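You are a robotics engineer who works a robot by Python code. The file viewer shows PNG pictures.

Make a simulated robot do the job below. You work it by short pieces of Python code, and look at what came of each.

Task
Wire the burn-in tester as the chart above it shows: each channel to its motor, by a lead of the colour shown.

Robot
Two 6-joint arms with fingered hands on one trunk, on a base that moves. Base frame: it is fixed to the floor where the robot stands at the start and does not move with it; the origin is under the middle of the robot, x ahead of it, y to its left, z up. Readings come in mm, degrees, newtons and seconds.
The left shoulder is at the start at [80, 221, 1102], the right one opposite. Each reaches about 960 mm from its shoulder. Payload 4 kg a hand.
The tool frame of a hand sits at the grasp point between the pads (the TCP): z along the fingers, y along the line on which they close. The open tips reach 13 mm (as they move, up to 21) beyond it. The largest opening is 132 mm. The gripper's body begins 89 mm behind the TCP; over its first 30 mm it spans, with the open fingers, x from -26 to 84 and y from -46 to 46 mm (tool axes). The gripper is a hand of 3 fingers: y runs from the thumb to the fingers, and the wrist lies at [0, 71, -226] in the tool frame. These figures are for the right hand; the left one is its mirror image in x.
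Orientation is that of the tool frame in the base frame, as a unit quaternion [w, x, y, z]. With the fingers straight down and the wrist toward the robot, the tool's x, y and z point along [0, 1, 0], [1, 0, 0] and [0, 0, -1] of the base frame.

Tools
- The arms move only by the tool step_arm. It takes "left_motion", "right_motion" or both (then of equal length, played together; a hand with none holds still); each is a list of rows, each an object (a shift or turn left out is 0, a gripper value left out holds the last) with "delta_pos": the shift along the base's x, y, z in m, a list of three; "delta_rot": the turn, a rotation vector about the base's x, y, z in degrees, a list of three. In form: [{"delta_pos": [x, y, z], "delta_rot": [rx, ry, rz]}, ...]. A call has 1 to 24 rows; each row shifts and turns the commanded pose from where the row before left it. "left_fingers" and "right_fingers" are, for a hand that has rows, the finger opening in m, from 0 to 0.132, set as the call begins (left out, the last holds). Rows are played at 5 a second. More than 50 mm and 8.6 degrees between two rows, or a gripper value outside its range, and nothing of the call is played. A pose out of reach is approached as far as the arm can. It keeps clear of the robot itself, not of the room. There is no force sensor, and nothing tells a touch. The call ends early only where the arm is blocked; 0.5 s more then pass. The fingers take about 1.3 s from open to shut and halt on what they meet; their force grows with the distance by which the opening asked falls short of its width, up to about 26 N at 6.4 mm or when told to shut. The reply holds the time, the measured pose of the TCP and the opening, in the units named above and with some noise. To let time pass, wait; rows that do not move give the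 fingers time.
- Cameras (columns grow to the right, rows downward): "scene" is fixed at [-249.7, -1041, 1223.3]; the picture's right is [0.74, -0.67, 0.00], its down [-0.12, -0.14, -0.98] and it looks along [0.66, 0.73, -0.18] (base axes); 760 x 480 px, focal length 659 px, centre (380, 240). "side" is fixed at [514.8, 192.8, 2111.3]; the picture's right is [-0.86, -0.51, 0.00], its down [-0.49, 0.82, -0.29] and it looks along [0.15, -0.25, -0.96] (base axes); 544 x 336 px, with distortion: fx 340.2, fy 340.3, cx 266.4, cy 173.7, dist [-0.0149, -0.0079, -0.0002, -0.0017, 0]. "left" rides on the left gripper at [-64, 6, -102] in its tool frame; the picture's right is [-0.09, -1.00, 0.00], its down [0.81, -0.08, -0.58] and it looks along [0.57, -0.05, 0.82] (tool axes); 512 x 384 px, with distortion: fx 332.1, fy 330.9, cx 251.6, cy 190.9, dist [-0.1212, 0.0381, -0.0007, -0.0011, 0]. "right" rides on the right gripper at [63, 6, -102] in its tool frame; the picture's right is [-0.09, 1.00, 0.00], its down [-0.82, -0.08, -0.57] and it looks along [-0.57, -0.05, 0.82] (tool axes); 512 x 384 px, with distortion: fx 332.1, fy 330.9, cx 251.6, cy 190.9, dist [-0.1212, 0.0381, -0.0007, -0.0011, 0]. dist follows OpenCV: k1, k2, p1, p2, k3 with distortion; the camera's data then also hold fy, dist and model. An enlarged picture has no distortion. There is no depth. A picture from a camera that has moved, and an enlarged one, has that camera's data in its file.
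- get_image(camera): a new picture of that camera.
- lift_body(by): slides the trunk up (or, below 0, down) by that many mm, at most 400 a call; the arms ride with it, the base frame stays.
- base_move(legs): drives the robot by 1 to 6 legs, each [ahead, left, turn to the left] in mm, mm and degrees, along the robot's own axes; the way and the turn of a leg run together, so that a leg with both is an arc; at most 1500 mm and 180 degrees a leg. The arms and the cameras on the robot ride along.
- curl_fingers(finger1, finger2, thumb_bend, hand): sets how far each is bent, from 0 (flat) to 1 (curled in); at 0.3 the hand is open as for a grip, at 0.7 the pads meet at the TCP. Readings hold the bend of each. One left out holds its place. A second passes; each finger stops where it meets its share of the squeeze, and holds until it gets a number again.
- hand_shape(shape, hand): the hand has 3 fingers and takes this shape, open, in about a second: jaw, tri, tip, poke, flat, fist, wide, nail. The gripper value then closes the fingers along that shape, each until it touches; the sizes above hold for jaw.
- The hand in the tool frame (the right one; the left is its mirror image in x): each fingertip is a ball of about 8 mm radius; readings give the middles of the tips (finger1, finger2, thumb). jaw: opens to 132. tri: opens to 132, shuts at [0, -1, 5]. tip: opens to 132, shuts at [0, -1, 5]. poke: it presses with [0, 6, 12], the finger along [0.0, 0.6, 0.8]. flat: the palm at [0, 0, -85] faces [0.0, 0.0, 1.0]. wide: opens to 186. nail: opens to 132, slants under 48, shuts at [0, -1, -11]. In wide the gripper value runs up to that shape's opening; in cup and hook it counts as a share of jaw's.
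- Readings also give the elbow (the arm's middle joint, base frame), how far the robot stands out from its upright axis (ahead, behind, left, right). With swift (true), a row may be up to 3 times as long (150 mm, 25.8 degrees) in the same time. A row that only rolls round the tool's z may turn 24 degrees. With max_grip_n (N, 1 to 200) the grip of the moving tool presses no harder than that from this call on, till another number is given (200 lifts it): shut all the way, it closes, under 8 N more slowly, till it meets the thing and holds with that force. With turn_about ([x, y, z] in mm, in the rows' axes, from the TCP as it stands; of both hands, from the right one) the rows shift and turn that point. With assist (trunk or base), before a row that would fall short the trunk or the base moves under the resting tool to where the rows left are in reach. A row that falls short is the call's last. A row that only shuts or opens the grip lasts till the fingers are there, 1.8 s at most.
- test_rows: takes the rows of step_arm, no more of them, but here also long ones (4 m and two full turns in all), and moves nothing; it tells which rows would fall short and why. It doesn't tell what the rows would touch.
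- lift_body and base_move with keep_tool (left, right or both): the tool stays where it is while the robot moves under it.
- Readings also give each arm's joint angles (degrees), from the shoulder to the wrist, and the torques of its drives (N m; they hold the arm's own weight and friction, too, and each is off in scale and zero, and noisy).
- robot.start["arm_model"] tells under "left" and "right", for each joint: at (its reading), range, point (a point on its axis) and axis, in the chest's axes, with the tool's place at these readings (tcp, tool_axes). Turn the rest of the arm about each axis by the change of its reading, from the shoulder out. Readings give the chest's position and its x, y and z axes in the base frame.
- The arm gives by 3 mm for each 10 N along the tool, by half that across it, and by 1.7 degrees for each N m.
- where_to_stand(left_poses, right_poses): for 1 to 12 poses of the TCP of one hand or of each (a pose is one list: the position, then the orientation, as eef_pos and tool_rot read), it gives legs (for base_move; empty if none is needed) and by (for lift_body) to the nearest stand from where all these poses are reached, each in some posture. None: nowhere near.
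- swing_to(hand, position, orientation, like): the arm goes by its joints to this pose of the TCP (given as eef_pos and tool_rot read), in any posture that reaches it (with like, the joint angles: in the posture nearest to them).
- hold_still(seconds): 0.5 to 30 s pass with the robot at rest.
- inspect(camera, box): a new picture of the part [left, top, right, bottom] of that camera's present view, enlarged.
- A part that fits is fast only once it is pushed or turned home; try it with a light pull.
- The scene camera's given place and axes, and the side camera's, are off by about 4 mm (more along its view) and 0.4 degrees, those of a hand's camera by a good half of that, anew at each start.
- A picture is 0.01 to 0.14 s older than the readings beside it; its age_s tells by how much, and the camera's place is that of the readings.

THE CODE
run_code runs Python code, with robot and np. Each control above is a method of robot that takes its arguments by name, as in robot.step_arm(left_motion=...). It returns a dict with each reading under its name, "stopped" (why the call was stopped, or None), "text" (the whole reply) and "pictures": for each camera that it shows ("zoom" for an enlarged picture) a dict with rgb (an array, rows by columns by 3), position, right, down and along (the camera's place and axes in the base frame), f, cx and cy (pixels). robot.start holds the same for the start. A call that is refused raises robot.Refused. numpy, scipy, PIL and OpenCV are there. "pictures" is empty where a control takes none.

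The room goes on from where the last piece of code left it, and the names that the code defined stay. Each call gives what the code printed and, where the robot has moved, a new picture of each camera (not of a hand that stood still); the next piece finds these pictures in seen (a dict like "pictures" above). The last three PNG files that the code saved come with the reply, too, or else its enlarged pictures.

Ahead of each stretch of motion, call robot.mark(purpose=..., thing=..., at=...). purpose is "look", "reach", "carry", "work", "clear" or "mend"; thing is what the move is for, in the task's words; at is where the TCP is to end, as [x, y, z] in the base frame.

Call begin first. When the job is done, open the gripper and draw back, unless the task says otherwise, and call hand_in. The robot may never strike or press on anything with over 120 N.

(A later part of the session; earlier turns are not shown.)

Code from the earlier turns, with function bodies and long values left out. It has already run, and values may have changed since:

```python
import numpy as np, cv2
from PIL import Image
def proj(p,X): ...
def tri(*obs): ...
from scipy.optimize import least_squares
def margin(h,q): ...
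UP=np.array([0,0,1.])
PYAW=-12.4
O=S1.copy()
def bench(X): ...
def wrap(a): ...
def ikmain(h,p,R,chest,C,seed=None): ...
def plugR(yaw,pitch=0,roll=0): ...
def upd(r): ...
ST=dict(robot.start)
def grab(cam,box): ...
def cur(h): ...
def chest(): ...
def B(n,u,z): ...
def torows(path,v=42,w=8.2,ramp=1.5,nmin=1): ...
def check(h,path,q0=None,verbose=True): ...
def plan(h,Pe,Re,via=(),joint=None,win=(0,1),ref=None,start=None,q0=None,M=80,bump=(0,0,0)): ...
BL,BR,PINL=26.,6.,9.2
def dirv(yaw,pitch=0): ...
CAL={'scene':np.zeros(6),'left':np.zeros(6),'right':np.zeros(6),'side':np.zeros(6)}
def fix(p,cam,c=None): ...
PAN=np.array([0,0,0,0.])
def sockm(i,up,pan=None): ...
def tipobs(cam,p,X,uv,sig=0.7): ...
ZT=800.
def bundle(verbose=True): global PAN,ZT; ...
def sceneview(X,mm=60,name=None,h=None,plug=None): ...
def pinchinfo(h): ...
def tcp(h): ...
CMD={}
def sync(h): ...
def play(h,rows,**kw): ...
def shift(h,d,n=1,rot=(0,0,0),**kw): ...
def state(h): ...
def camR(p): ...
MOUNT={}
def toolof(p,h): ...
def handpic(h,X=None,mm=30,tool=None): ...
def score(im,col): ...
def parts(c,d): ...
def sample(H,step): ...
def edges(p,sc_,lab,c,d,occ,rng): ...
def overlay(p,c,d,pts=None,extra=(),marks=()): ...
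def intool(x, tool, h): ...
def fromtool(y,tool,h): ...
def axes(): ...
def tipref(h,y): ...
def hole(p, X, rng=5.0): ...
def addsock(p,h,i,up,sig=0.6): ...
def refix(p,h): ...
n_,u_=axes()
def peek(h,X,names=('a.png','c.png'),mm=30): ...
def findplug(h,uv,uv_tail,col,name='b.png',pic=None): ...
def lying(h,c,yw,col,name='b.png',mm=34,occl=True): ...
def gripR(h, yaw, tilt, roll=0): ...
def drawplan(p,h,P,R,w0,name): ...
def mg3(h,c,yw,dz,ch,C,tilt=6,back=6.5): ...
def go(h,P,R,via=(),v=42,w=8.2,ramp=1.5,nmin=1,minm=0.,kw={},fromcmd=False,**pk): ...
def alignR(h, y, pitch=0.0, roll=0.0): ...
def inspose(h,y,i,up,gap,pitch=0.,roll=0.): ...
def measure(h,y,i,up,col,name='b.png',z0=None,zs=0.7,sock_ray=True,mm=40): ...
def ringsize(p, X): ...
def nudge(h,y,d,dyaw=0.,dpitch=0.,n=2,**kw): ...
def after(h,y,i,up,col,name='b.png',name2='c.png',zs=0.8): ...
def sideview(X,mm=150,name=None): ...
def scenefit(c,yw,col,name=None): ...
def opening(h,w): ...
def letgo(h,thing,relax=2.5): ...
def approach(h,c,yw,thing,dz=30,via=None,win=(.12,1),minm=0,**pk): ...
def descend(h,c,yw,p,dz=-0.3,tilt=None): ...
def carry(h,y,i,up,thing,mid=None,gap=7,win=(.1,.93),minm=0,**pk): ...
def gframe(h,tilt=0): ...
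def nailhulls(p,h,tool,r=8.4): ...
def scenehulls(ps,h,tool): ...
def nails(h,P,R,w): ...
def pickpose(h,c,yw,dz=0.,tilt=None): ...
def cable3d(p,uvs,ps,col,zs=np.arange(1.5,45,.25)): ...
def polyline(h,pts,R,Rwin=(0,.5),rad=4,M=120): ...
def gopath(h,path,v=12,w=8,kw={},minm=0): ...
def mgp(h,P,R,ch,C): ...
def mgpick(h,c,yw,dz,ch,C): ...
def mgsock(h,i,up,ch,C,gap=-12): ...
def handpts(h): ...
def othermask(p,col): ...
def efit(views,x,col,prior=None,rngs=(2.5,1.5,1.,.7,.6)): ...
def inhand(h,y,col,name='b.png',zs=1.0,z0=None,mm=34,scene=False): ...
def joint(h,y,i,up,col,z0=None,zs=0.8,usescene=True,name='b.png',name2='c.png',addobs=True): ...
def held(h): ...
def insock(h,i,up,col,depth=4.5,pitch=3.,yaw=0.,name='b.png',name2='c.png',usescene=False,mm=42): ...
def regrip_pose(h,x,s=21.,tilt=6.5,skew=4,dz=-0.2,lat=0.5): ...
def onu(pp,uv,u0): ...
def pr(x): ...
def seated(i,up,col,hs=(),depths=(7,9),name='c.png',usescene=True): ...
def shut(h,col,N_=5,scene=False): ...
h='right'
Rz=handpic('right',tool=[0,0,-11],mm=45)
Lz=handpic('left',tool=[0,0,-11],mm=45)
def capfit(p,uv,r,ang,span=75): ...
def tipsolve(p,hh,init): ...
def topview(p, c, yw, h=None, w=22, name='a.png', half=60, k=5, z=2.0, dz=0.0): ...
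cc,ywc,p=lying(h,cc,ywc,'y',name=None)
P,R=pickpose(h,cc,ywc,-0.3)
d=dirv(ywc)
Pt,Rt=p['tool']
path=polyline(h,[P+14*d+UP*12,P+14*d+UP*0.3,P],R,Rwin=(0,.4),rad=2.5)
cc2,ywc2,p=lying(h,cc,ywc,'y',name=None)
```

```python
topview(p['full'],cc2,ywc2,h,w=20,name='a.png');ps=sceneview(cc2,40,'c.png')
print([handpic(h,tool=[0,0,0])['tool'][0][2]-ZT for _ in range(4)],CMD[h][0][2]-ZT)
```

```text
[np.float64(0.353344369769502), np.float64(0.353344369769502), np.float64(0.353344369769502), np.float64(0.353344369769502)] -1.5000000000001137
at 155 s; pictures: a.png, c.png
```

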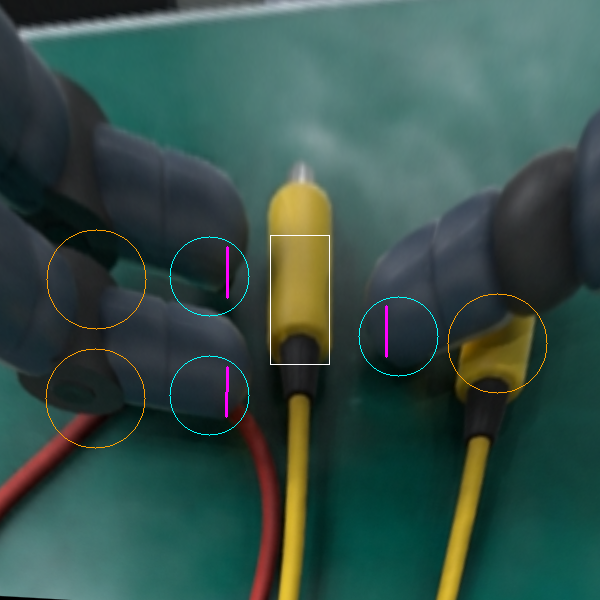

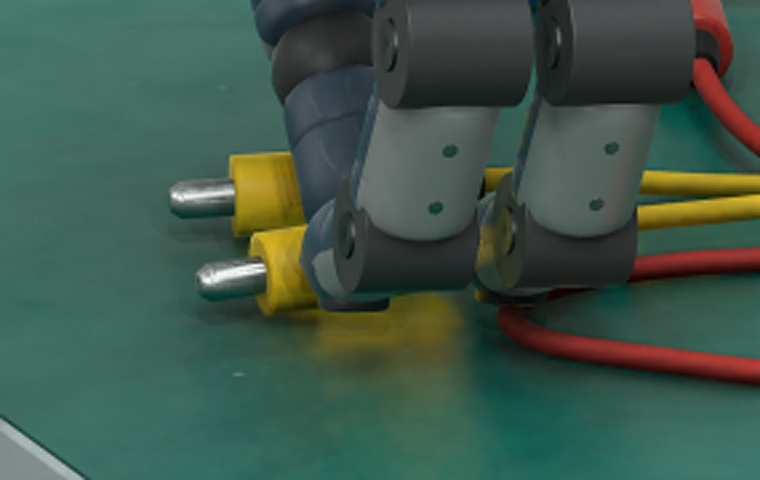

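```python
y0=intool(np.r_[cc2,ywc2,0],p['tool'],h);uv0=proj(p['full'],cc2)
shift(h,-1.8*UP+1.2*dirv(ywc),1);state(h)
cc3,ywc3,p3=lying(h,cc2,ywc2,'y',name=None);print(y0,intool(np.r_[cc3,ywc3,0],p3['tool'],h),uv0,proj(p3['full'],cc3))
ps2=sceneview(cc2,40);Image.fromarray(np.vstack([ps['rgb'][170:370],ps2['rgb'][170:370]])).save('c.png')
```

```text
t 155.7 tcp [-298.8  106.6   -0.1] meas-cmd [1.6 1.4 3.2] [-0.4  0.  -0.1] w 21.0 tips [[12.6, 17.9, -10.6], [-12.1, 17.9, -11.4], [0.4, -18.7, -11.8]] tq [ 0.7  6.3  7.   0.5 -0.1  0.1]
plug [-304.9  104.3    8.7] yaw 174.4 {'med': 0.1, 'inl': 0.87, 'n': [[131, 12, 44]], 'sd': [0.16, 0.07, 0.14, 0.22, 0.38]}
[ 8.1  0.2  5.  -0.1 -5.3] [ 7.1 -0.1  5.6 -0.1 -5.3] [251.6 196.9] [250.7 195.8]
at 156 s; pictures: scene, side, c.png
```

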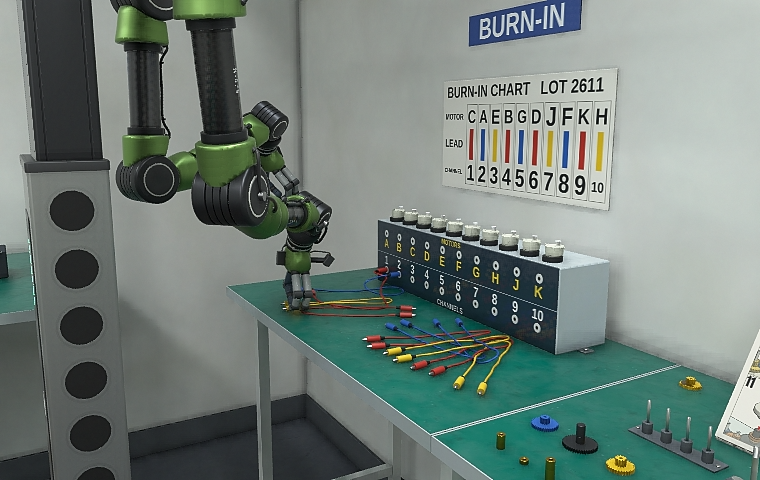

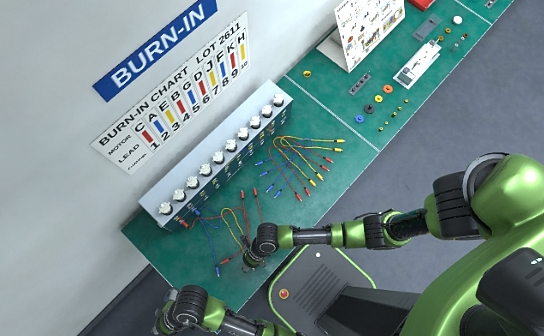

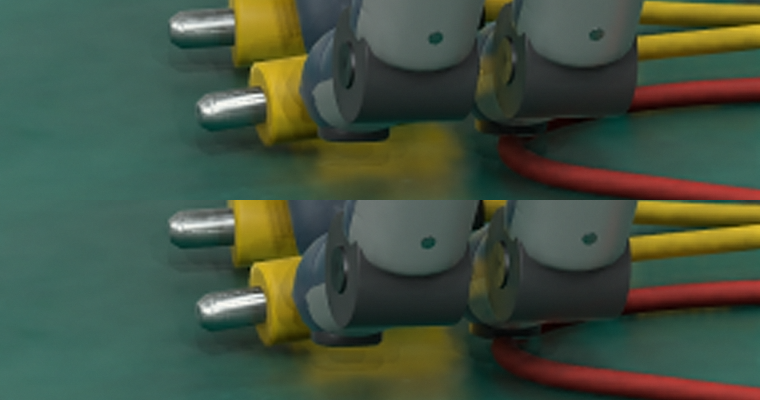

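```python
shift(h,0.9*UP,1,max_grip_n=5,**opening(h,0));state(h)
y,x,p=inhand(h,[6.5,-0.7,6,-5,-5],'y',scene=False)
ps2=sceneview(cc2,40,'c.png')
```

```text
t 157.5 tcp [-298.8  107.1   -0.1] meas-cmd [1.6 1.8 2.3] [-0.4  0.  -0.2] w 5.0 tips [[12.0, 11.7, -10.8], [-12.0, 10.7, -11.3], [0.0, -11.1, -11.9]] tq [ 1.5  8.8  7.7  0.5  0.1 -0.1]
in hand [ 5.7 -0.8  6.9 -4.8 -5.4] {'med': 0.07, 'inl': 0.93, 'n': [[59, 14, 24]], 'sd': [0.5, 0.2, 0.58, 0.31, 0.64]} world [-303.1  104.1    7.2] pitch -0.3
at 158 s; pictures: scene, right, side, b.png, c.png
```

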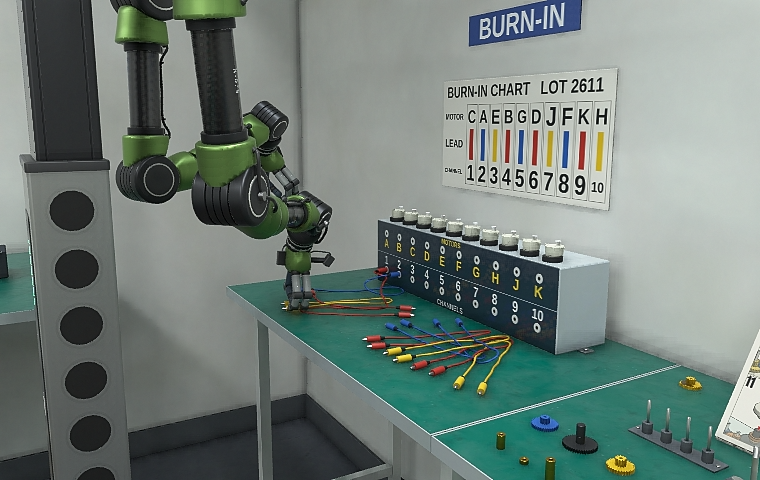

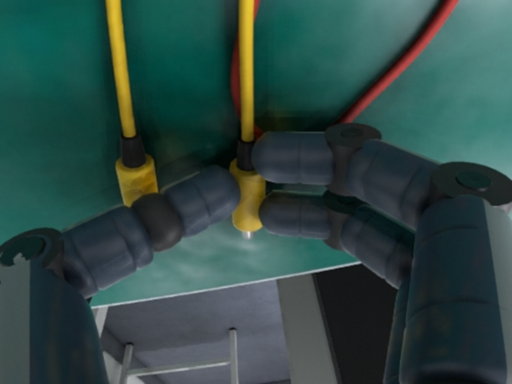

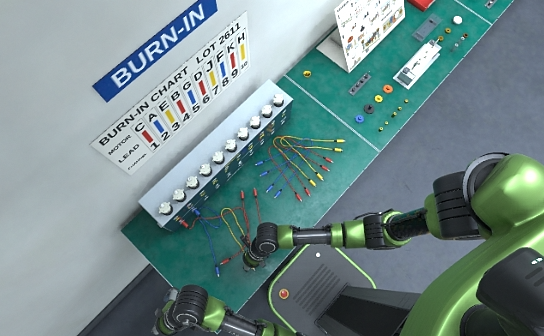

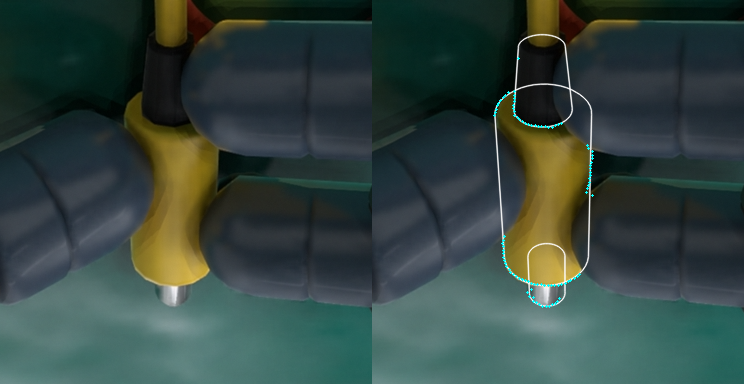

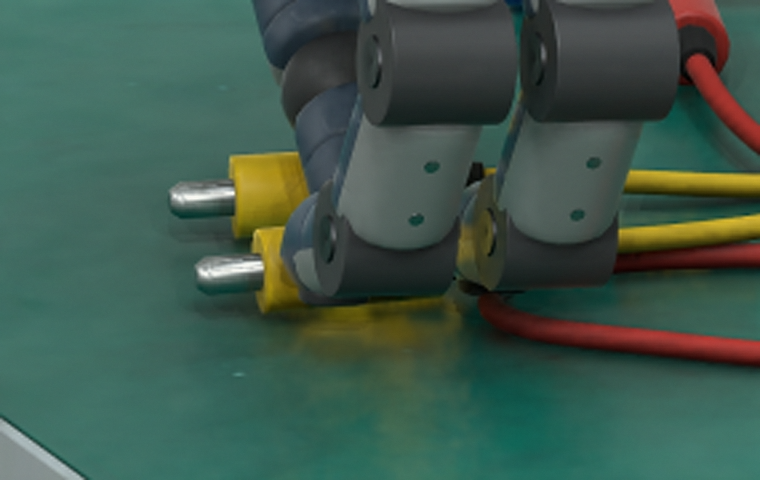

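```python
def handfor(h,x,y,roll=0.):
    # hand pose that has the plug x at the in-hand pose y, rolled about the plug's axis
    G=gframe(h)[0];R=plugR(x[3],x[4],roll)@(G@plugR(y[3],y[4])).T
    return x[:3]-R@(G@np.array(y[:3],float)),R
ROLL=28.
Pi,Ri=inspose(h,y,3,0,7,0,ROLL);print(mgp(h,*inspose(h,y,3,0,-12,0,ROLL),*chest()))
robot.mark(purpose='carry',thing='yellow lead to channel 3',at=(Pi+16*n_).round().tolist())
play(h,[{'delta_pos':[0,0,z/1000]} for z in (6,9,12,12)]);state(h)
y,x,p=inhand(h,y,'y',scene=False);sceneview(x[:3]-10*UP,70,'c.png')
```

```text
24
t 158.9 tcp [-298.9  106.4   36.5] meas-cmd [ 1.5  1.1 -0.1] [-0.4  0.  -0.2] w 4.8 tips [[12.0, 11.7, -10.8], [-12.4, 10.8, -10.5], [0.0, -11.1, -11.9]] tq [1.7 9.6 8.8 0.4 0.1 0.1]
in hand [ 6.7 -0.9  5.5 -5.4 -3.9] {'med': 0.07, 'inl': 0.91, 'n': [[62, 19, 36]], 'sd': [0.47, 0.19, 0.55, 0.25, 0.66]} world [-305.3  105.8   43.3] pitch 1.1
at 159 s; pictures: scene, right, side, b.png, c.png
```

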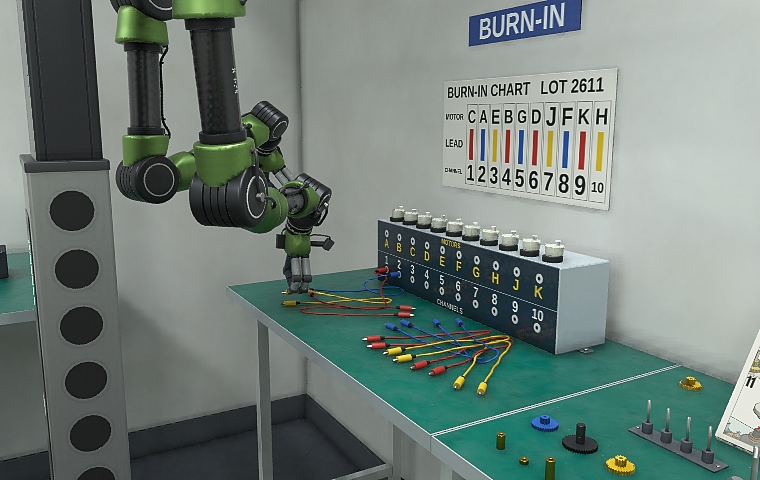

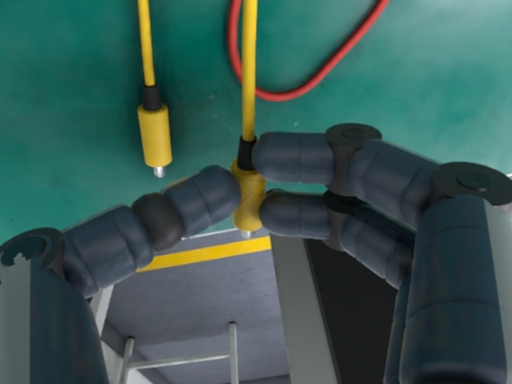

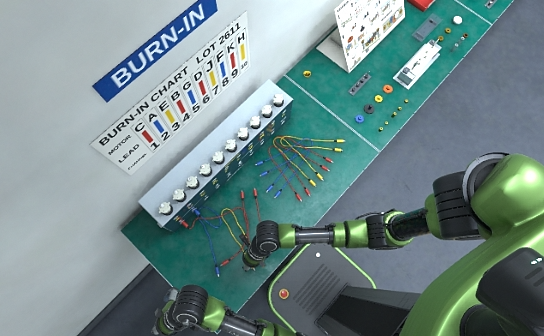

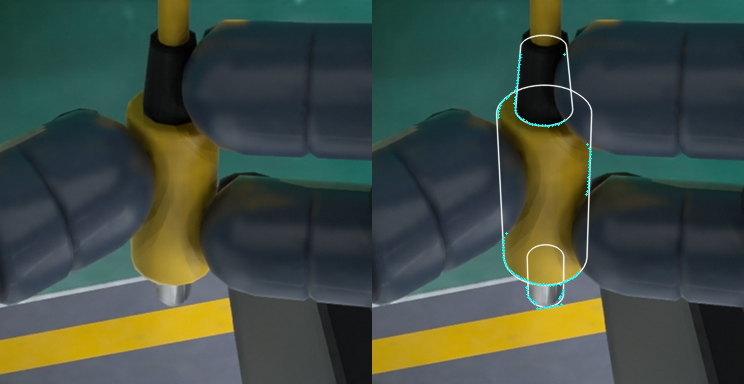

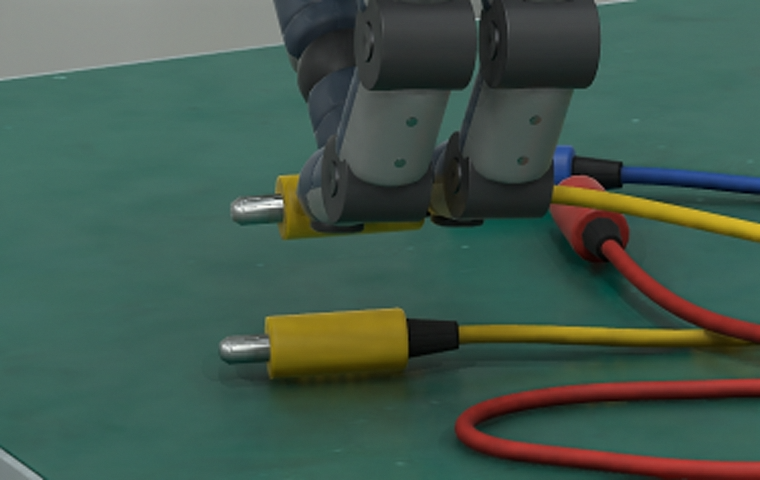

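```python
y=np.array([6.3,-0.9,6.0,-5.2,-4.5])
def carry(h,y,i,up,thing,mid=None,gap=7,win=(.1,.93),minm=0,roll=0.,lift=55,dry=False,**pk):
    n_,u_=axes();P,R=inspose(h,y,i,up,gap,0,roll);ref=gframe(h)[1];Pc,Rc=CMD[h];X0=Pc+Rc@ref;X1=P+R@ref
    if mid is None: mid=[(X0+X1)/2+UP*50-20*n_]
    via=[X0+UP*lift,X0+UP*(lift+5)]+list(mid)+[X1-60*n_+UP*10,X1-25*n_]
    if dry:
        path=plan(h,P,R,via=via,start=CMD[h],win=win,**pk);check(h,path)
        for k in range(0,81,10):
            Pk,Rk=path[k];xk=fromtool(y,(Pk,Rk),h);print(bench(xk[:3]).round(),round(wrap(xk[3]-PYAW)),round(xk[4]),end=' | ')
        print(len(torows(path,v=30,ramp=2)),'rows');return
    robot.mark(purpose='carry',thing=thing,at=(P+(gap+PINL)*n_).round().tolist())
    go(h,P,R,via=via,win=win,v=30,ramp=2,fromcmd=True,minm=minm,**pk)
kwc=dict(mid=[B(-230,230,130),B(-150,200,110)],roll=ROLL,lift=25,win=(.03,.93))
carry(h,y,3,0,'yellow lead to channel 3',dry=True,**kwc)
```

```text
margins [ 58.5  53.3  36.7 136.8  40.7  45.7] |J6|min 66.0 elbow z 1101.0 hand low 34 panel 14 q end [-28.1  35.4  38.7 -14.4 -74.3 -59.8]
[-306.  103.   46.] 169 1 | [-302.  111.   63.] -177 -11 | [-281.  135.   78.] -152 -28 | [-241.  162.   89.] -116 -34 | [-190.  176.   90.] -82 -23 | [-136.  169.   80.] -55 -5 | [-89. 149.  62.] -30 7 | [-53. 132.  47.] -7 8 | [-27. 128.  41.] 0 0 | 28 rows
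at 159 s; pictures: none, as the robot has not moved
```

```python
carry(h,y,3,0,'yellow lead to channel 3',**kwc);print(held(h))
y,e,p,x=joint(h,y,3,0,'y')
```

```text
margins [ 58.5  53.3  36.7 136.8  40.7  45.7] |J6|min 66.0 elbow z 1101.0 hand low 34 panel 14 q end [-28.1  35.4  38.7 -14.4 -74.3 -59.8]
t 165.7 tcp [-32.2 126.4  33.6] meas-cmd [1.1 1.9 0.7] [0.2 0.2 0.3] w 0.3 tips [[12.0, 5.2, -10.7], [-11.8, 3.3, -11.4], [-0.3, -4.3, -13.2]] tq [ 1.7 18.7  7.4 -0.1 -0.1 -0. ]
False
hole r 3.16 40 pose off [1.  1.  0.8] ring [9.29, 0.15, -0.22] 102 depth by ring -1.4
hand  in hand [7.3 0.3 6.  2.2 6.8] tip-socket [-6.6 -2.3  5.6] yaw 1.6 pitch 13.3 0.03 0.92 [[0, 8, 4]]
joint in hand [ 8.5 -3.9  5.7 19.1 20.2] tip-socket [-8.2 -1.5 10.5] yaw 10.4 pitch 32.8 0.07 0.91 [[0, 17, 17], [0, 9, 0]]
at 167 s; pictures: scene, right, side, c.png, b.png
```

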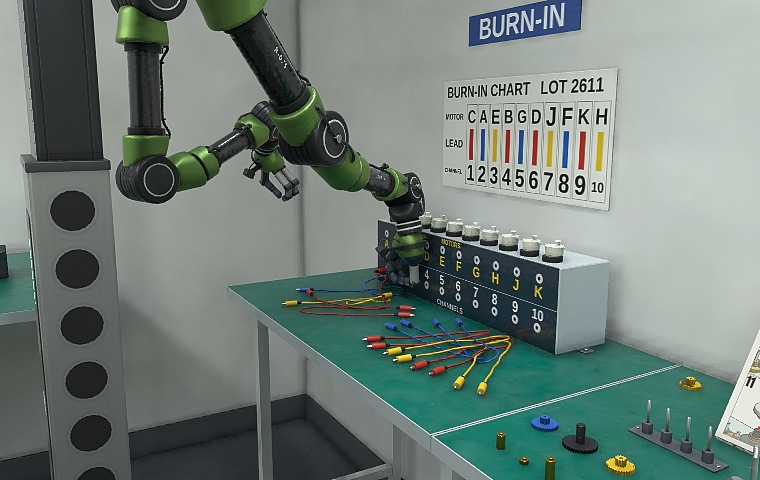

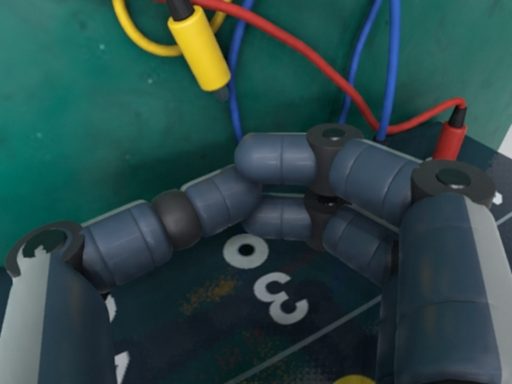

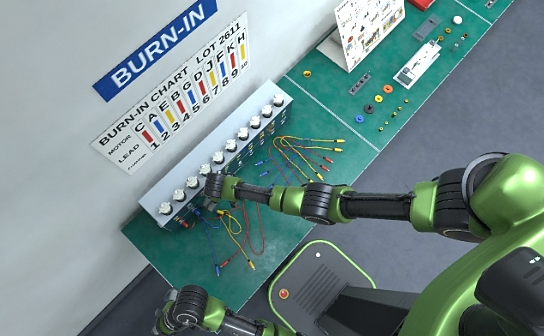

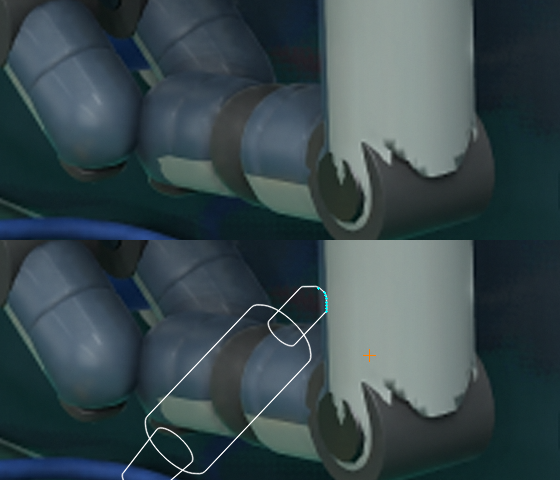

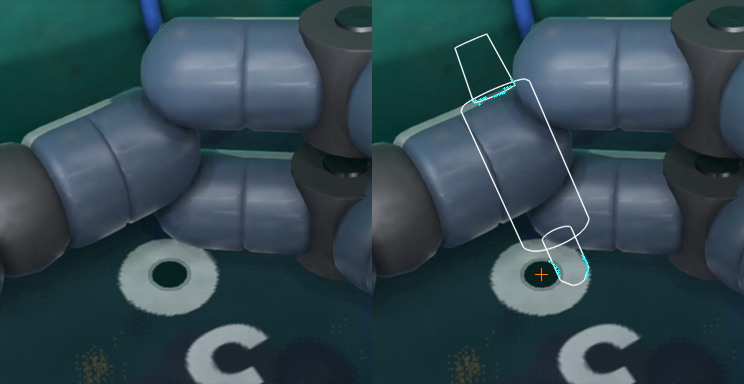

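```python
sceneview(B(-95,130,8),70,'c.png');sideview(B(-130,110,0),130,'a.png')
pf=fix(robot.get_image(camera=h)['pictures'][h],h);pz=fix(grab(h,[90,0,330,180]),h);Image.fromarray(pz['rgb']).save('b.png')
```

```text
at 170 s; pictures: c.png, a.png, b.png
```

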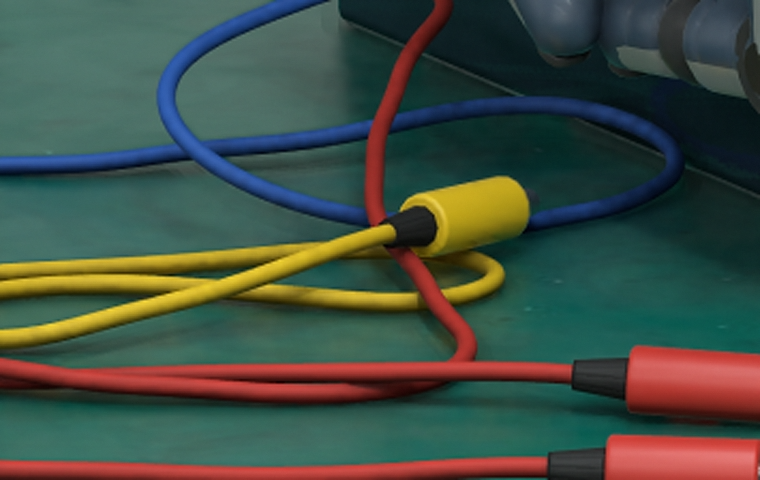

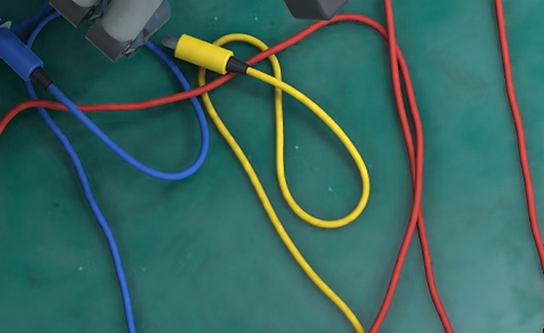

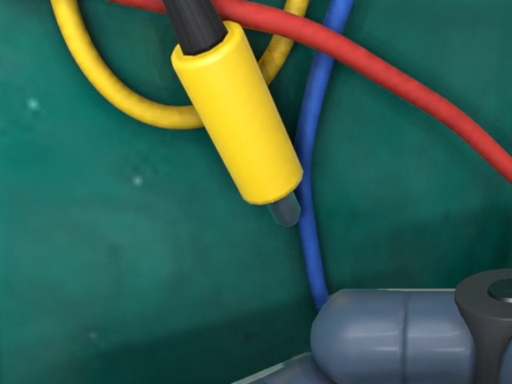

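```python
ps=sceneview(B(-95,130,8),70)
Xa,r1=tri((pz,272,188),(ps,508,200));Xb,r2_=tri((pz,207,45),(ps,425,224));print(bench(Xa),r1,bench(Xb),r2_)
d=(Xa-Xb)/np.linalg.norm(Xa-Xb);x0=np.r_[(Xa+Xb)/2,np.degrees(np.arctan2(d[1],d[0])),np.degrees(np.arcsin(d[2]))]
ps=sceneview(x0[:3],40);ph=handpic(h,X=x0[:3],mm=34)
xy,E,q=efit([(ph,[]),(ps,[])],x0,'y',rngs=(2.5,1.5,1,.6));print(bench(xy[:3])-UP*(ZT-O[2]),wrap(xy[3]-PYAW),xy[4],q)
Image.fromarray(np.hstack([overlay(ph,xy[:3],dirv(xy[3],xy[4]),E[0])[:,56:-56],overlay(ps,xy[:3],dirv(xy[3],xy[4]),E[1])[48:432,180:580]])).save('b.png')
pside=sideview(xy[:3],80)
PT_=1.5;PR_=0.;BACK=7.3
def pickpose(h,c,yw,dz=0.,tilt=None,roll=None):
    tl=PT_ if tilt is None else tilt;rl=PR_ if roll is None else roll
    R=gripR(h,yw,tl,rl);P=c-BACK*dirv(yw)+R@np.array([0,.4,0])
    low=min((R@np.array(t))[2] for t in ([17,12,-2.5],[-17,12,-2.5],[5,-16,-2.6],[-5,-16,-2.6]))
    P[2]=ZT-low+dz;return P,R
print(pickpose(h,xy[:3],0,0,5.5,3)[0][2]-ZT,pickpose(h,xy[:3],0)[0][2]-ZT)
topview(pside,xy[:3],xy[3],h,w=22,z=4)
```

```text
[-57.5 126.4  12.4] [1.0, 1.0] [-81.1 135.5  12.9] [0.7, 0.7]
[-68.9 131.3   9.8] 22.60776199844844 -3.7253824111640834 {'med': 0.08, 'inl': 0.86, 'n': [[110, 4, 38], [70, 0, 33]], 'sd': [0.08, 0.05, 0.06, 0.25, 0.34]}
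-1.2685360143024127 -2.0541351912050914
at 173 s; pictures: b.png, a.png
```

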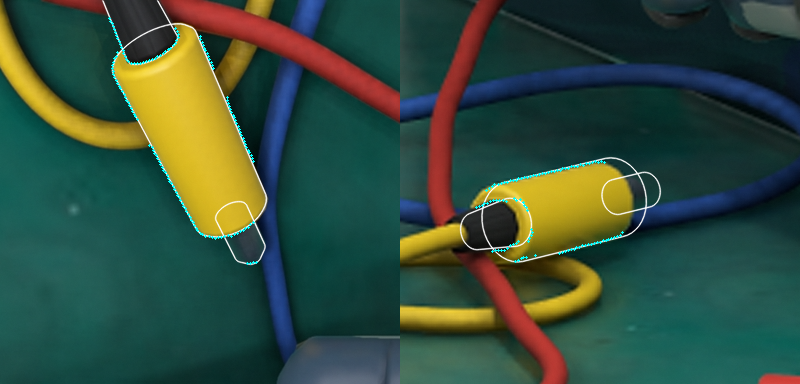

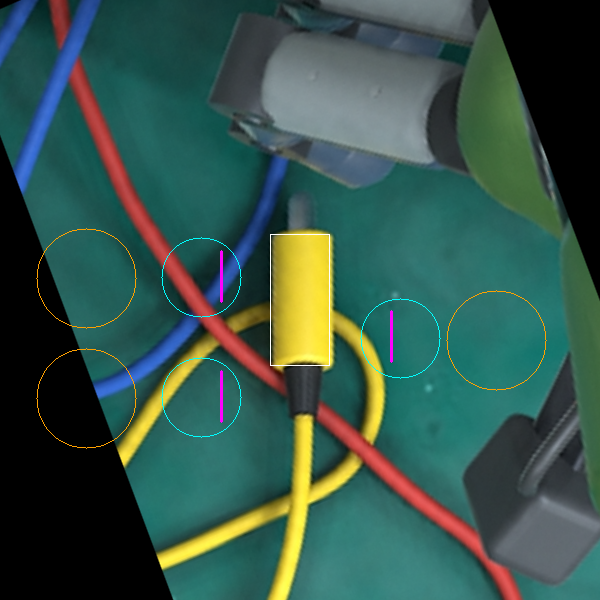

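```python
ch,C=chest()
for dz in (0,-15,-30,-45):
    out=[]
    for hv in (25,0):
        P,R=handfor(h,np.r_[xy[:4],-2.5],[9.5,-0.4,9.0,-2,-1.5]);q=ikmain(h,P+UP*hv,R,ch+UP*dz,C);out.append(None if q is None else (q.round().tolist(),int(margin(h,q))))
    print(dz,out,[mgp(h,*inspose(h,np.array([9.5,-.8,9,-5,-1.5]),3,0,-9.2,0,rl),ch+UP*dz,C) for rl in (10,15,20,25,30)])
print(bench(P)-UP*(ZT-O[2]))
```

```text
0 [None, None] [-99, -99, -99, -99, 17]
-15 [([-39.0, 41.0, 29.0, -39.0, -84.0, -67.0], 26), None] [-99, -99, -99, 22, 29]
-30 [([-39.0, 38.0, 36.0, -38.0, -88.0, -70.0], 27), ([-39.0, 45.0, 20.0, -39.0, -80.0, -64.0], 17)] [-99, -99, 24, 31, 36]
-45 [([-39.0, 37.0, 42.0, -38.0, -91.0, -73.0], 24), ([-39.0, 40.0, 32.0, -38.0, -85.0, -68.0], 29)] [-99, 23, 31, 32, 34]
[-77.9 134.9   0.9]
at 173 s; pictures: none, as the robot has not moved
```

```python
YD=[9.5,-0.4,9.0,-2,-1.5];xt=np.r_[xy[:4],-2.5]
P,R=handfor(h,xt,YD)
robot.mark(purpose='mend',thing='yellow lead for channel 3',at=P.round().tolist())
go(h,P+UP*72,R,via=[cur(h)[0]-25*n_+UP*30],v=25,kw=opening(h,22),joint=False,minm=5)
r=upd(robot.lift_body(by=-45));sync(h);sync('left');state(h)
ph=handpic(h,X=xy[:3],mm=34);ps=sceneview(xy[:3],40)
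xy2,E,q=efit([(ph,nailhulls(ph,h,ph['tool'])),(ps,scenehulls(ps,h,ph['tool']))],xy,'y',rngs=(2.5,1.5,1,.6));print(bench(xy2[:3])-UP*(ZT-O[2]),wrap(xy2[3]-PYAW),xy2[4],q)
Image.fromarray(np.hstack([overlay(ph,xy2[:3],dirv(xy2[3],xy2[4]),E[0])[:,56:-56],overlay(ps,xy2[:3],dirv(xy2[3],xy2[4]),E[1])[48:432,180:580]])).save('b.png')
```

```text
margins [ 68.2  86.9  38.4 125.7  23.7  99. ] |J6|min 74.0 elbow z 1193.0 hand low 39 panel 12 q end [-38.8  36.5  42.7 -38.3 -91.3 -73. ]
t 174.8 tcp [-78.5 134.4  72.6] meas-cmd [-0.6 -0.5 -0.4] [ 0.1 -0.2 -0.4] w 22.3 tips [[12.1, 19.6, -10.5], [-11.9, 19.0, -11.2], [0.2, -20.5, -11.7]] tq [ 1.3 19.4  7.6 -0.4 -0.4 -0.1]
t 175.8 tcp [-77.3 132.4  28. ] meas-cmd [0. 0. 0.] [0. 0. 0.] w 22.3 tips [[12.1, 19.6, -10.5], [-11.9, 19.0, -11.2], [0.2, -20.5, -11.7]] tq [ 1.2 18.8  7.3 -0.4 -0.3  0. ]
[-68.1 129.9   9.3] 23.19511840128979 -3.7349075520953448 {'med': 0.09, 'inl': 0.81, 'n': [[117, 18, 40], [66, 0, 32]], 'sd': [0.09, 0.04, 0.05, 0.21, 0.3]}
at 176 s; pictures: scene, right, left, side, b.png
```

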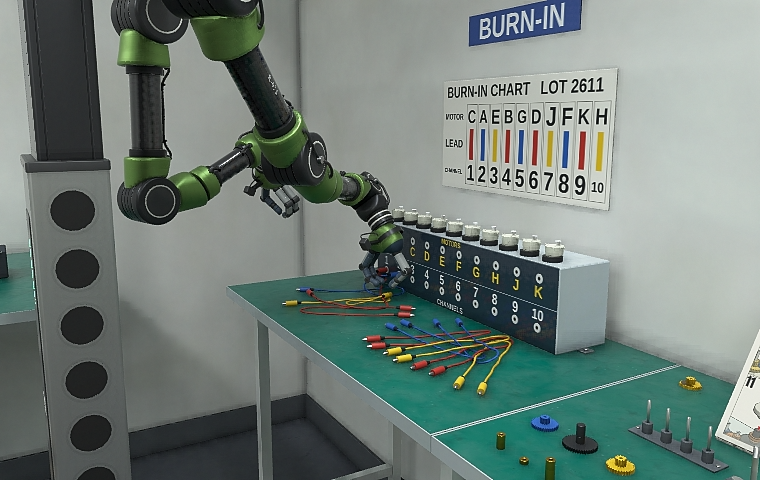

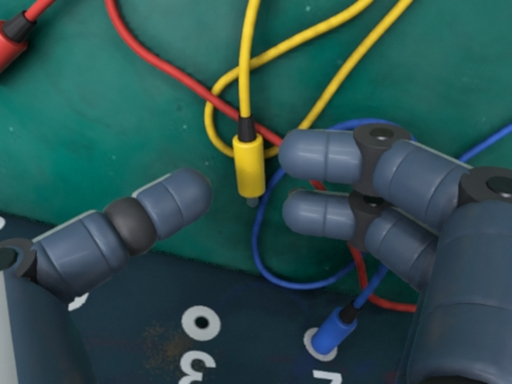

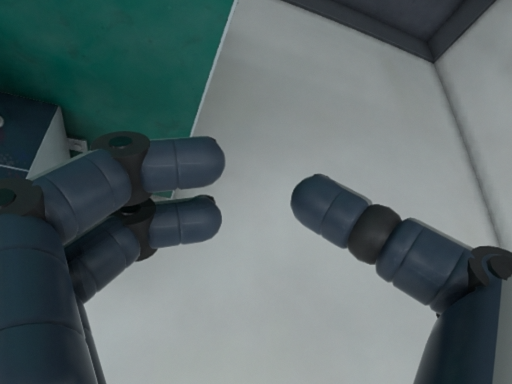

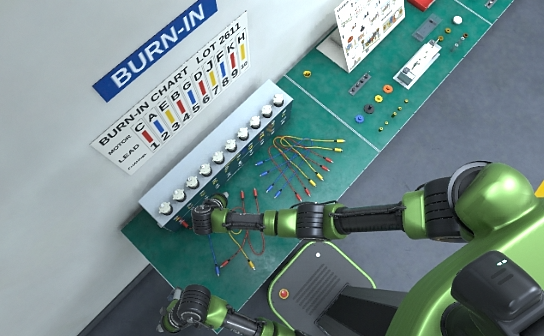

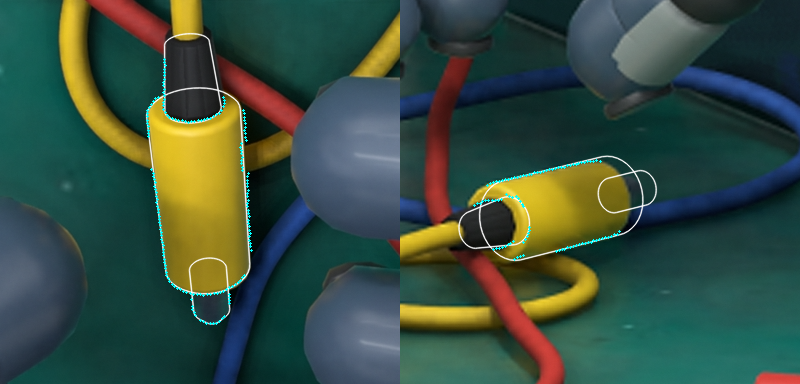

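```python
pq=handpic(h,X=sockm(3,0),mm=25);addsock(pq,h,3,0)
CAL0={k:v.copy() for k,v in CAL.items()};PAN0=PAN.copy();ZT0=ZT
print(CAL0,PAN0,ZT0)
bundle()
ph=handpic(h,X=xy[:3],mm=34);ps=sceneview(xy[:3],40)
xy2,E,q=efit([(ph,nailhulls(ph,h,ph['tool'])),(ps,scenehulls(ps,h,ph['tool']))],xy,'y',rngs=(2.5,1.5,1,.6));print(bench(xy2[:3])-UP*(ZT-O[2]),wrap(xy2[3]-PYAW),xy2[4],q)
Image.fromarray(np.hstack([overlay(ph,xy2[:3],dirv(xy2[3],xy2[4]),E[0])[:,56:-56],overlay(ps,xy2[:3],dirv(xy2[3],xy2[4]),E[1])[48:432,180:580]])).save('b.png')
```

```text
hole 3 0 r 3.22 pts 40
{'scene': array([ 1. , -2.1, -4.6,  0. ,  0.2, -0. ]), 'left': array([-1.1, -2.2,  3.1,  0.1,  0. ,  0. ]), 'right': array([ 0.8,  0.6,  1.1, -0.1,  0. , -0.1]), 'side': array([ 4.8, -4.2, -1.5,  0. ,  0. ,  0. ])} [ 1.6  3.9  2.1 -0. ] 800.615670293861
scene [ 0.83 -1.81 -5.45  0.05  0.19 -0.05]
left [-1.26 -2.23  2.51  0.09 -0.03  0.01]
right [ 0.73  0.7   3.73  0.    0.08 -0.15]
pan [ 1.7   4.69  2.57 -0.05] +- [0.45 0.44 0.47 0.1 ] ZT 800.89 +- 0.61
[('l', 'x', (0.3, -0.3)), ('l', 'x', (-0.1, 0.8)), ('s', 'x', (-0.5, 1.4)), ('s', 'x', (-0.9, -0.5)), ('s', 'x', (-0.5, 0.0)), ('s', 'x', (0.3, 0.8)), ('s', 'x', (0.4, -0.7)), ('r', 'x', (-0.3, -1.1)), ('r', 'x', (-0.4, 0.6)), ('r', 'x', (0.2, 1.1)), ('l', 'p', (-0.0, -0.0)), ('l', 'p', (0.0, 0.0)), ('s', 'p', (-0.1, 0.0)), ('s', 'p', (0.0, -0.0)), ('l', 's', (0.0, 0.1)), ('l', 's', (-0.5, -0.0)), ('l', 's', (0.4, -0.8)), ('l', 's', (-0.1, 0.1)), ('l', 's', (-0.2, -0.2)), ('l', 's', (0.4, 0.5)), ('l', 's', (-0.2, -0.2)), ('r', 's', (-0.1, -0.3)), ('r', 's', (0.5, -0.2))]
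[-68.1 129.7   9.1] 22.980557675201794 -4.5657275013016045 {'med': 0.07, 'inl': 0.89, 'n': [[114, 17, 41], [71, 0, 29]], 'sd': [0.08, 0.04, 0.05, 0.21, 0.28]}
at 176 s; pictures: b.png
```

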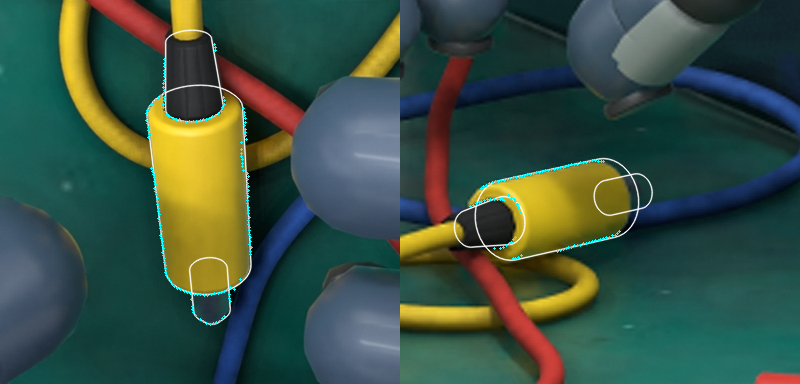

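```python
CAL['right'][2]=2.6;ZT=800.7
ph=handpic(h,X=xy[:3],mm=34)
xy2,E,q=efit([(ph,nailhulls(ph,h,ph['tool']))],xy2,'y',prior=lambda x:[(x[2]-ZT-9.6)/0.3,(x[4]+3.5)/1.],rngs=(1.5,1,.6));print(bench(xy2[:3])-UP*(ZT-O[2]),wrap(xy2[3]-PYAW),xy2[4],q)
YD=[9.3,-0.4,8.8,-2,-1.5];P,R=handfor(h,np.r_[xy2[:4],-3.],YD)
Pt,Rt=ph['tool'];CMD[h]=((Pt+cur(h)[0])/2*np.array([0,0,1])+Pt*np.array([1,1,0]),Rt);ref=gframe(h)[1]
go(h,P,R,via=[P+R@ref+UP*20,P+R@ref+UP*10],v=11,joint=False,win=(0,.55),fromcmd=True)
y,x,p=inhand(h,YD,'y',zs=2);sceneview(xy[:3],40,'c.png')
```

```text
[-68.4 129.8   9.8] 23.155658831596924 -4.032820314973126 {'med': 0.07, 'inl': 0.88, 'n': [[113, 16, 43]], 'sd': [0.18, 0.04, 0.27, 0.22, 0.48]}
margins [ 68.2  82.5  26.4 125.5  24.7  99.9] |J6|min 84.0 elbow z 1160.0 hand low 39 panel 39 q end [-38.8  41.5  28.4 -38.5 -84.1 -68. ]
t 177.2 tcp [-79.  133.8   2.1] meas-cmd [-1.8  0.3  0.9] [-0.2 -0.3 -0. ] w 22.6 tips [[12.1, 19.6, -10.5], [-11.9, 19.0, -11.2], [0.2, -20.5, -11.7]] tq [ 2.2 19.   6.6 -0.4 -0.2  0. ]
in hand [ 8.7 -0.4  9.5 -2.4 -2.1] {'med': 0.06, 'inl': 0.95, 'n': [[101, 9, 40]], 'sd': [0.43, 0.06, 0.53, 0.24, 0.65]} world [-69.1 130.8  11.1] pitch -3.5
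at 177 s; pictures: scene, right, side, b.png, c.png
```

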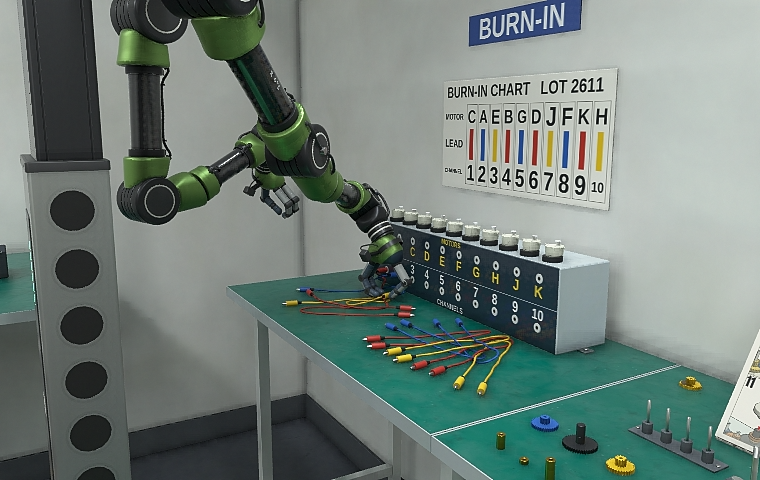

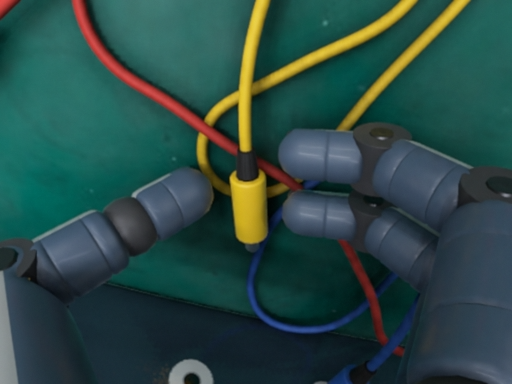

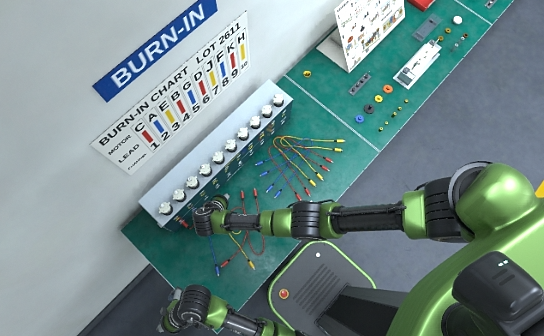

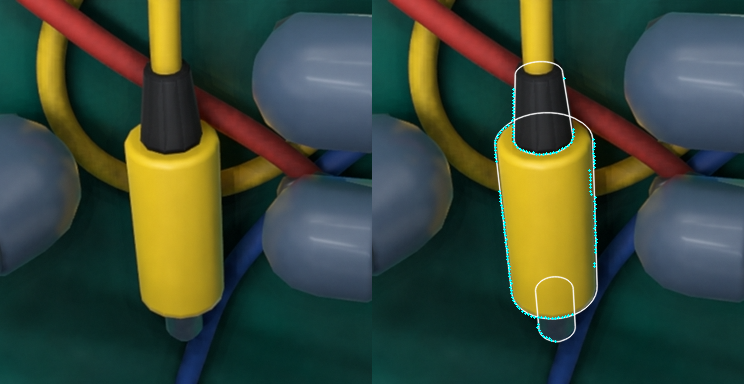

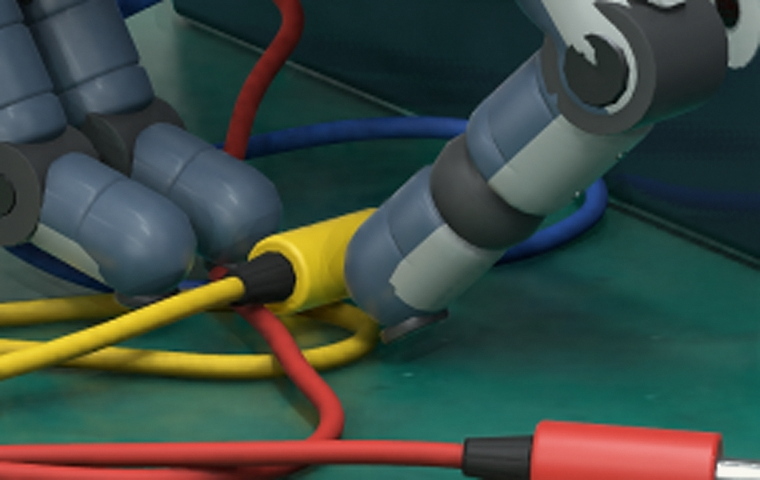

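```python
shift(h,0.5*dirv(xy2[3]),1,max_grip_n=5,**opening(h,0));state(h)
y,x,p=inhand(h,[8.7,-0.8,9.,-6,-2],'y',zs=1.5,name='a.png')
Pi,Ri=inspose(h,y,3,0,7,0,20)
robot.mark(purpose='carry',thing='yellow lead to channel 3',at=(Pi+16*n_).round().tolist())
play(h,[{'delta_pos':[0,0,z/1000]} for z in (7,10,10)]);state(h)
y,x,p=inhand(h,y,'y',zs=1.5,scene=True)
```

```text
t 178.7 tcp [-77.1 133.7   2.3] meas-cmd [-0.3  0.3  1.1] [-0.2 -0.3 -0. ] w 5.2 tips [[11.8, 5.7, -10.1], [-12.6, 10.2, -10.9], [0.2, -14.4, -11.8]] tq [ 2.3 17.9  6.1 -0.4 -0.4 -0.1]
in hand [ 7.9 -2.9  9.5  3.  -3.2] {'med': 0.04, 'inl': 0.96, 'n': [[57, 13, 24]], 'sd': [0.67, 0.07, 0.81, 0.29, 0.75]} world [-68.7 131.4  10.7] pitch -4.5
t 179.9 tcp [-78.6 133.   27.7] meas-cmd [-1.8 -0.4 -0.5] [-0.3 -0.3 -0. ] w 5.0 tips [[11.8, 5.7, -10.1], [-12.6, 10.2, -10.9], [0.2, -14.4, -11.8]] tq [ 1.3 18.5  7.6 -0.4 -0.4 -0.2]
in hand [10.1 -3.   7.1  3.5 -1.3] {'med': 0.07, 'inl': 0.93, 'n': [[65, 13, 22]], 'sd': [0.68, 0.08, 0.83, 0.29, 0.82]} world [-68.2 132.8  34.3] pitch -2.7
with scene [ 9.7 -3.   7.5  3.4 -1.6] {'med': 0.07, 'inl': 0.91, 'n': [[63, 12, 24], [1, 0, 13]], 'sd': [0.21, 0.06, 0.19, 0.27, 0.43]}
at 180 s; pictures: scene, right, side, a.png, c.png, b.png
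```

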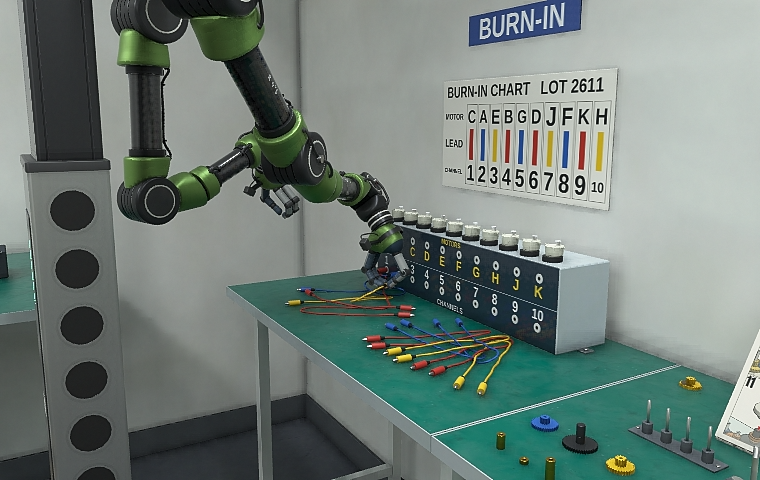

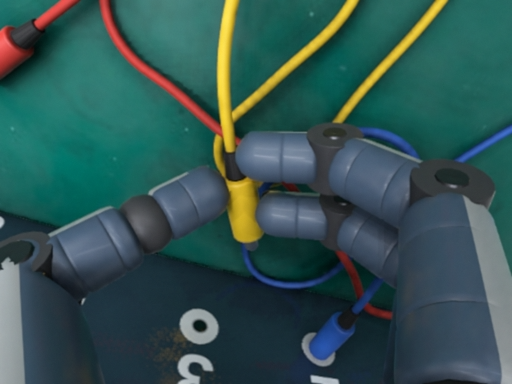

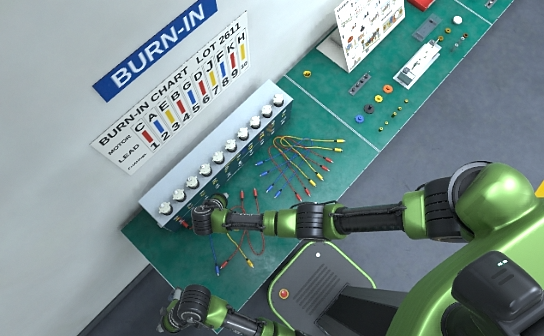

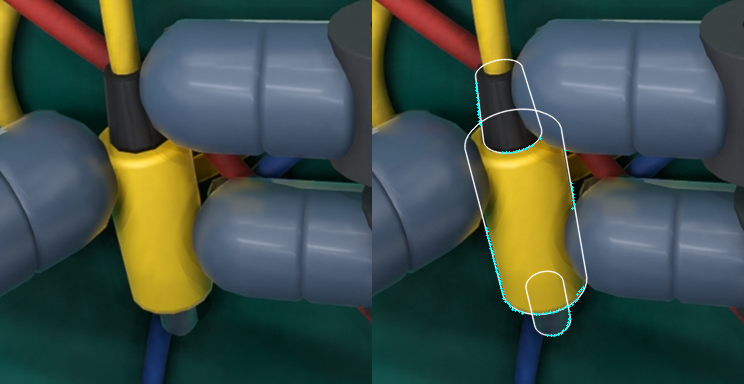

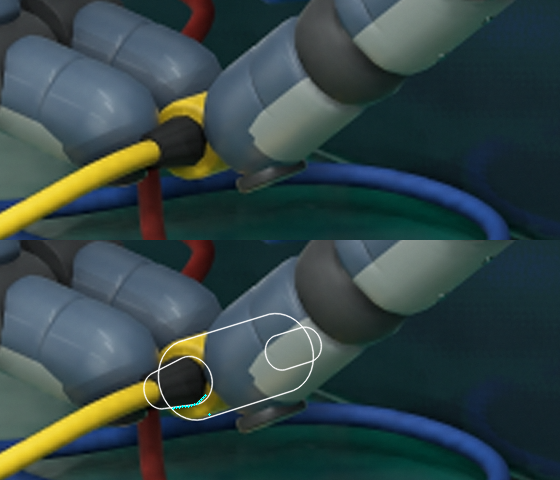

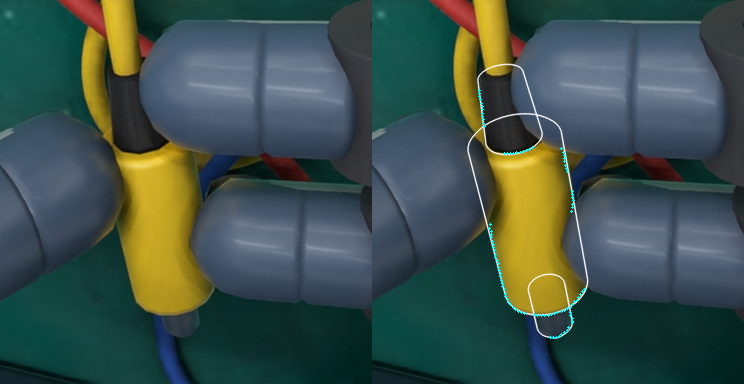

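```python
y=np.array([9.3,-3,8.0,3.4,-2.0]);ROLL=19.
P,R=inspose(h,y,3,0,6,0,ROLL);ref=gframe(h)[1];X1=P+R@ref
go(h,P,R,via=[X1-30*n_+3*UP,X1-14*n_],v=14,ramp=2,fromcmd=True,joint=False,win=(0,.85),minm=5);print(held(h))
y,e,p,x=joint(h,y,3,0,'y',zs=1.2)
```

```text
margins [ 68.7  83.2  35.8 127.3  22.4 100.1] |J6|min 90.0 elbow z 1157.0 hand low 48 panel 12 q end [-30.5  40.8  37.8 -17.6 -90.2 -53.8]
t 181.8 tcp [-36.5 123.4  31.4] meas-cmd [-1.4  0.8 -0.8] [-0.3  0.   0.3] w 5.0 tips [[11.8, 5.7, -10.1], [-12.6, 10.2, -10.9], [-0.4, -13.7, -12.3]] tq [ 1.7 20.6  7.6 -0.1 -0.2 -0.1]
True
hole r 3.11 40 pose off [0.8 1.1 0.7] ring [9.15, 0.16, -0.24] 107 depth by ring 0.7
hand  in hand [10.  -3.   6.9  3.4 -1.7] tip-socket [-6.5 -0.7 -1.6] yaw 0.4 pitch 0.5 0.05 0.92 [[67, 15, 26]]
joint in hand [ 9.7 -2.9  7.2  3.4 -1.4] tip-socket [-6.9 -0.7 -1.2] yaw 0.3 pitch 0.7 0.07 0.92 [[67, 16, 26], [12, 0, 20]]
at 182 s; pictures: scene, right, side, c.png, b.png
```

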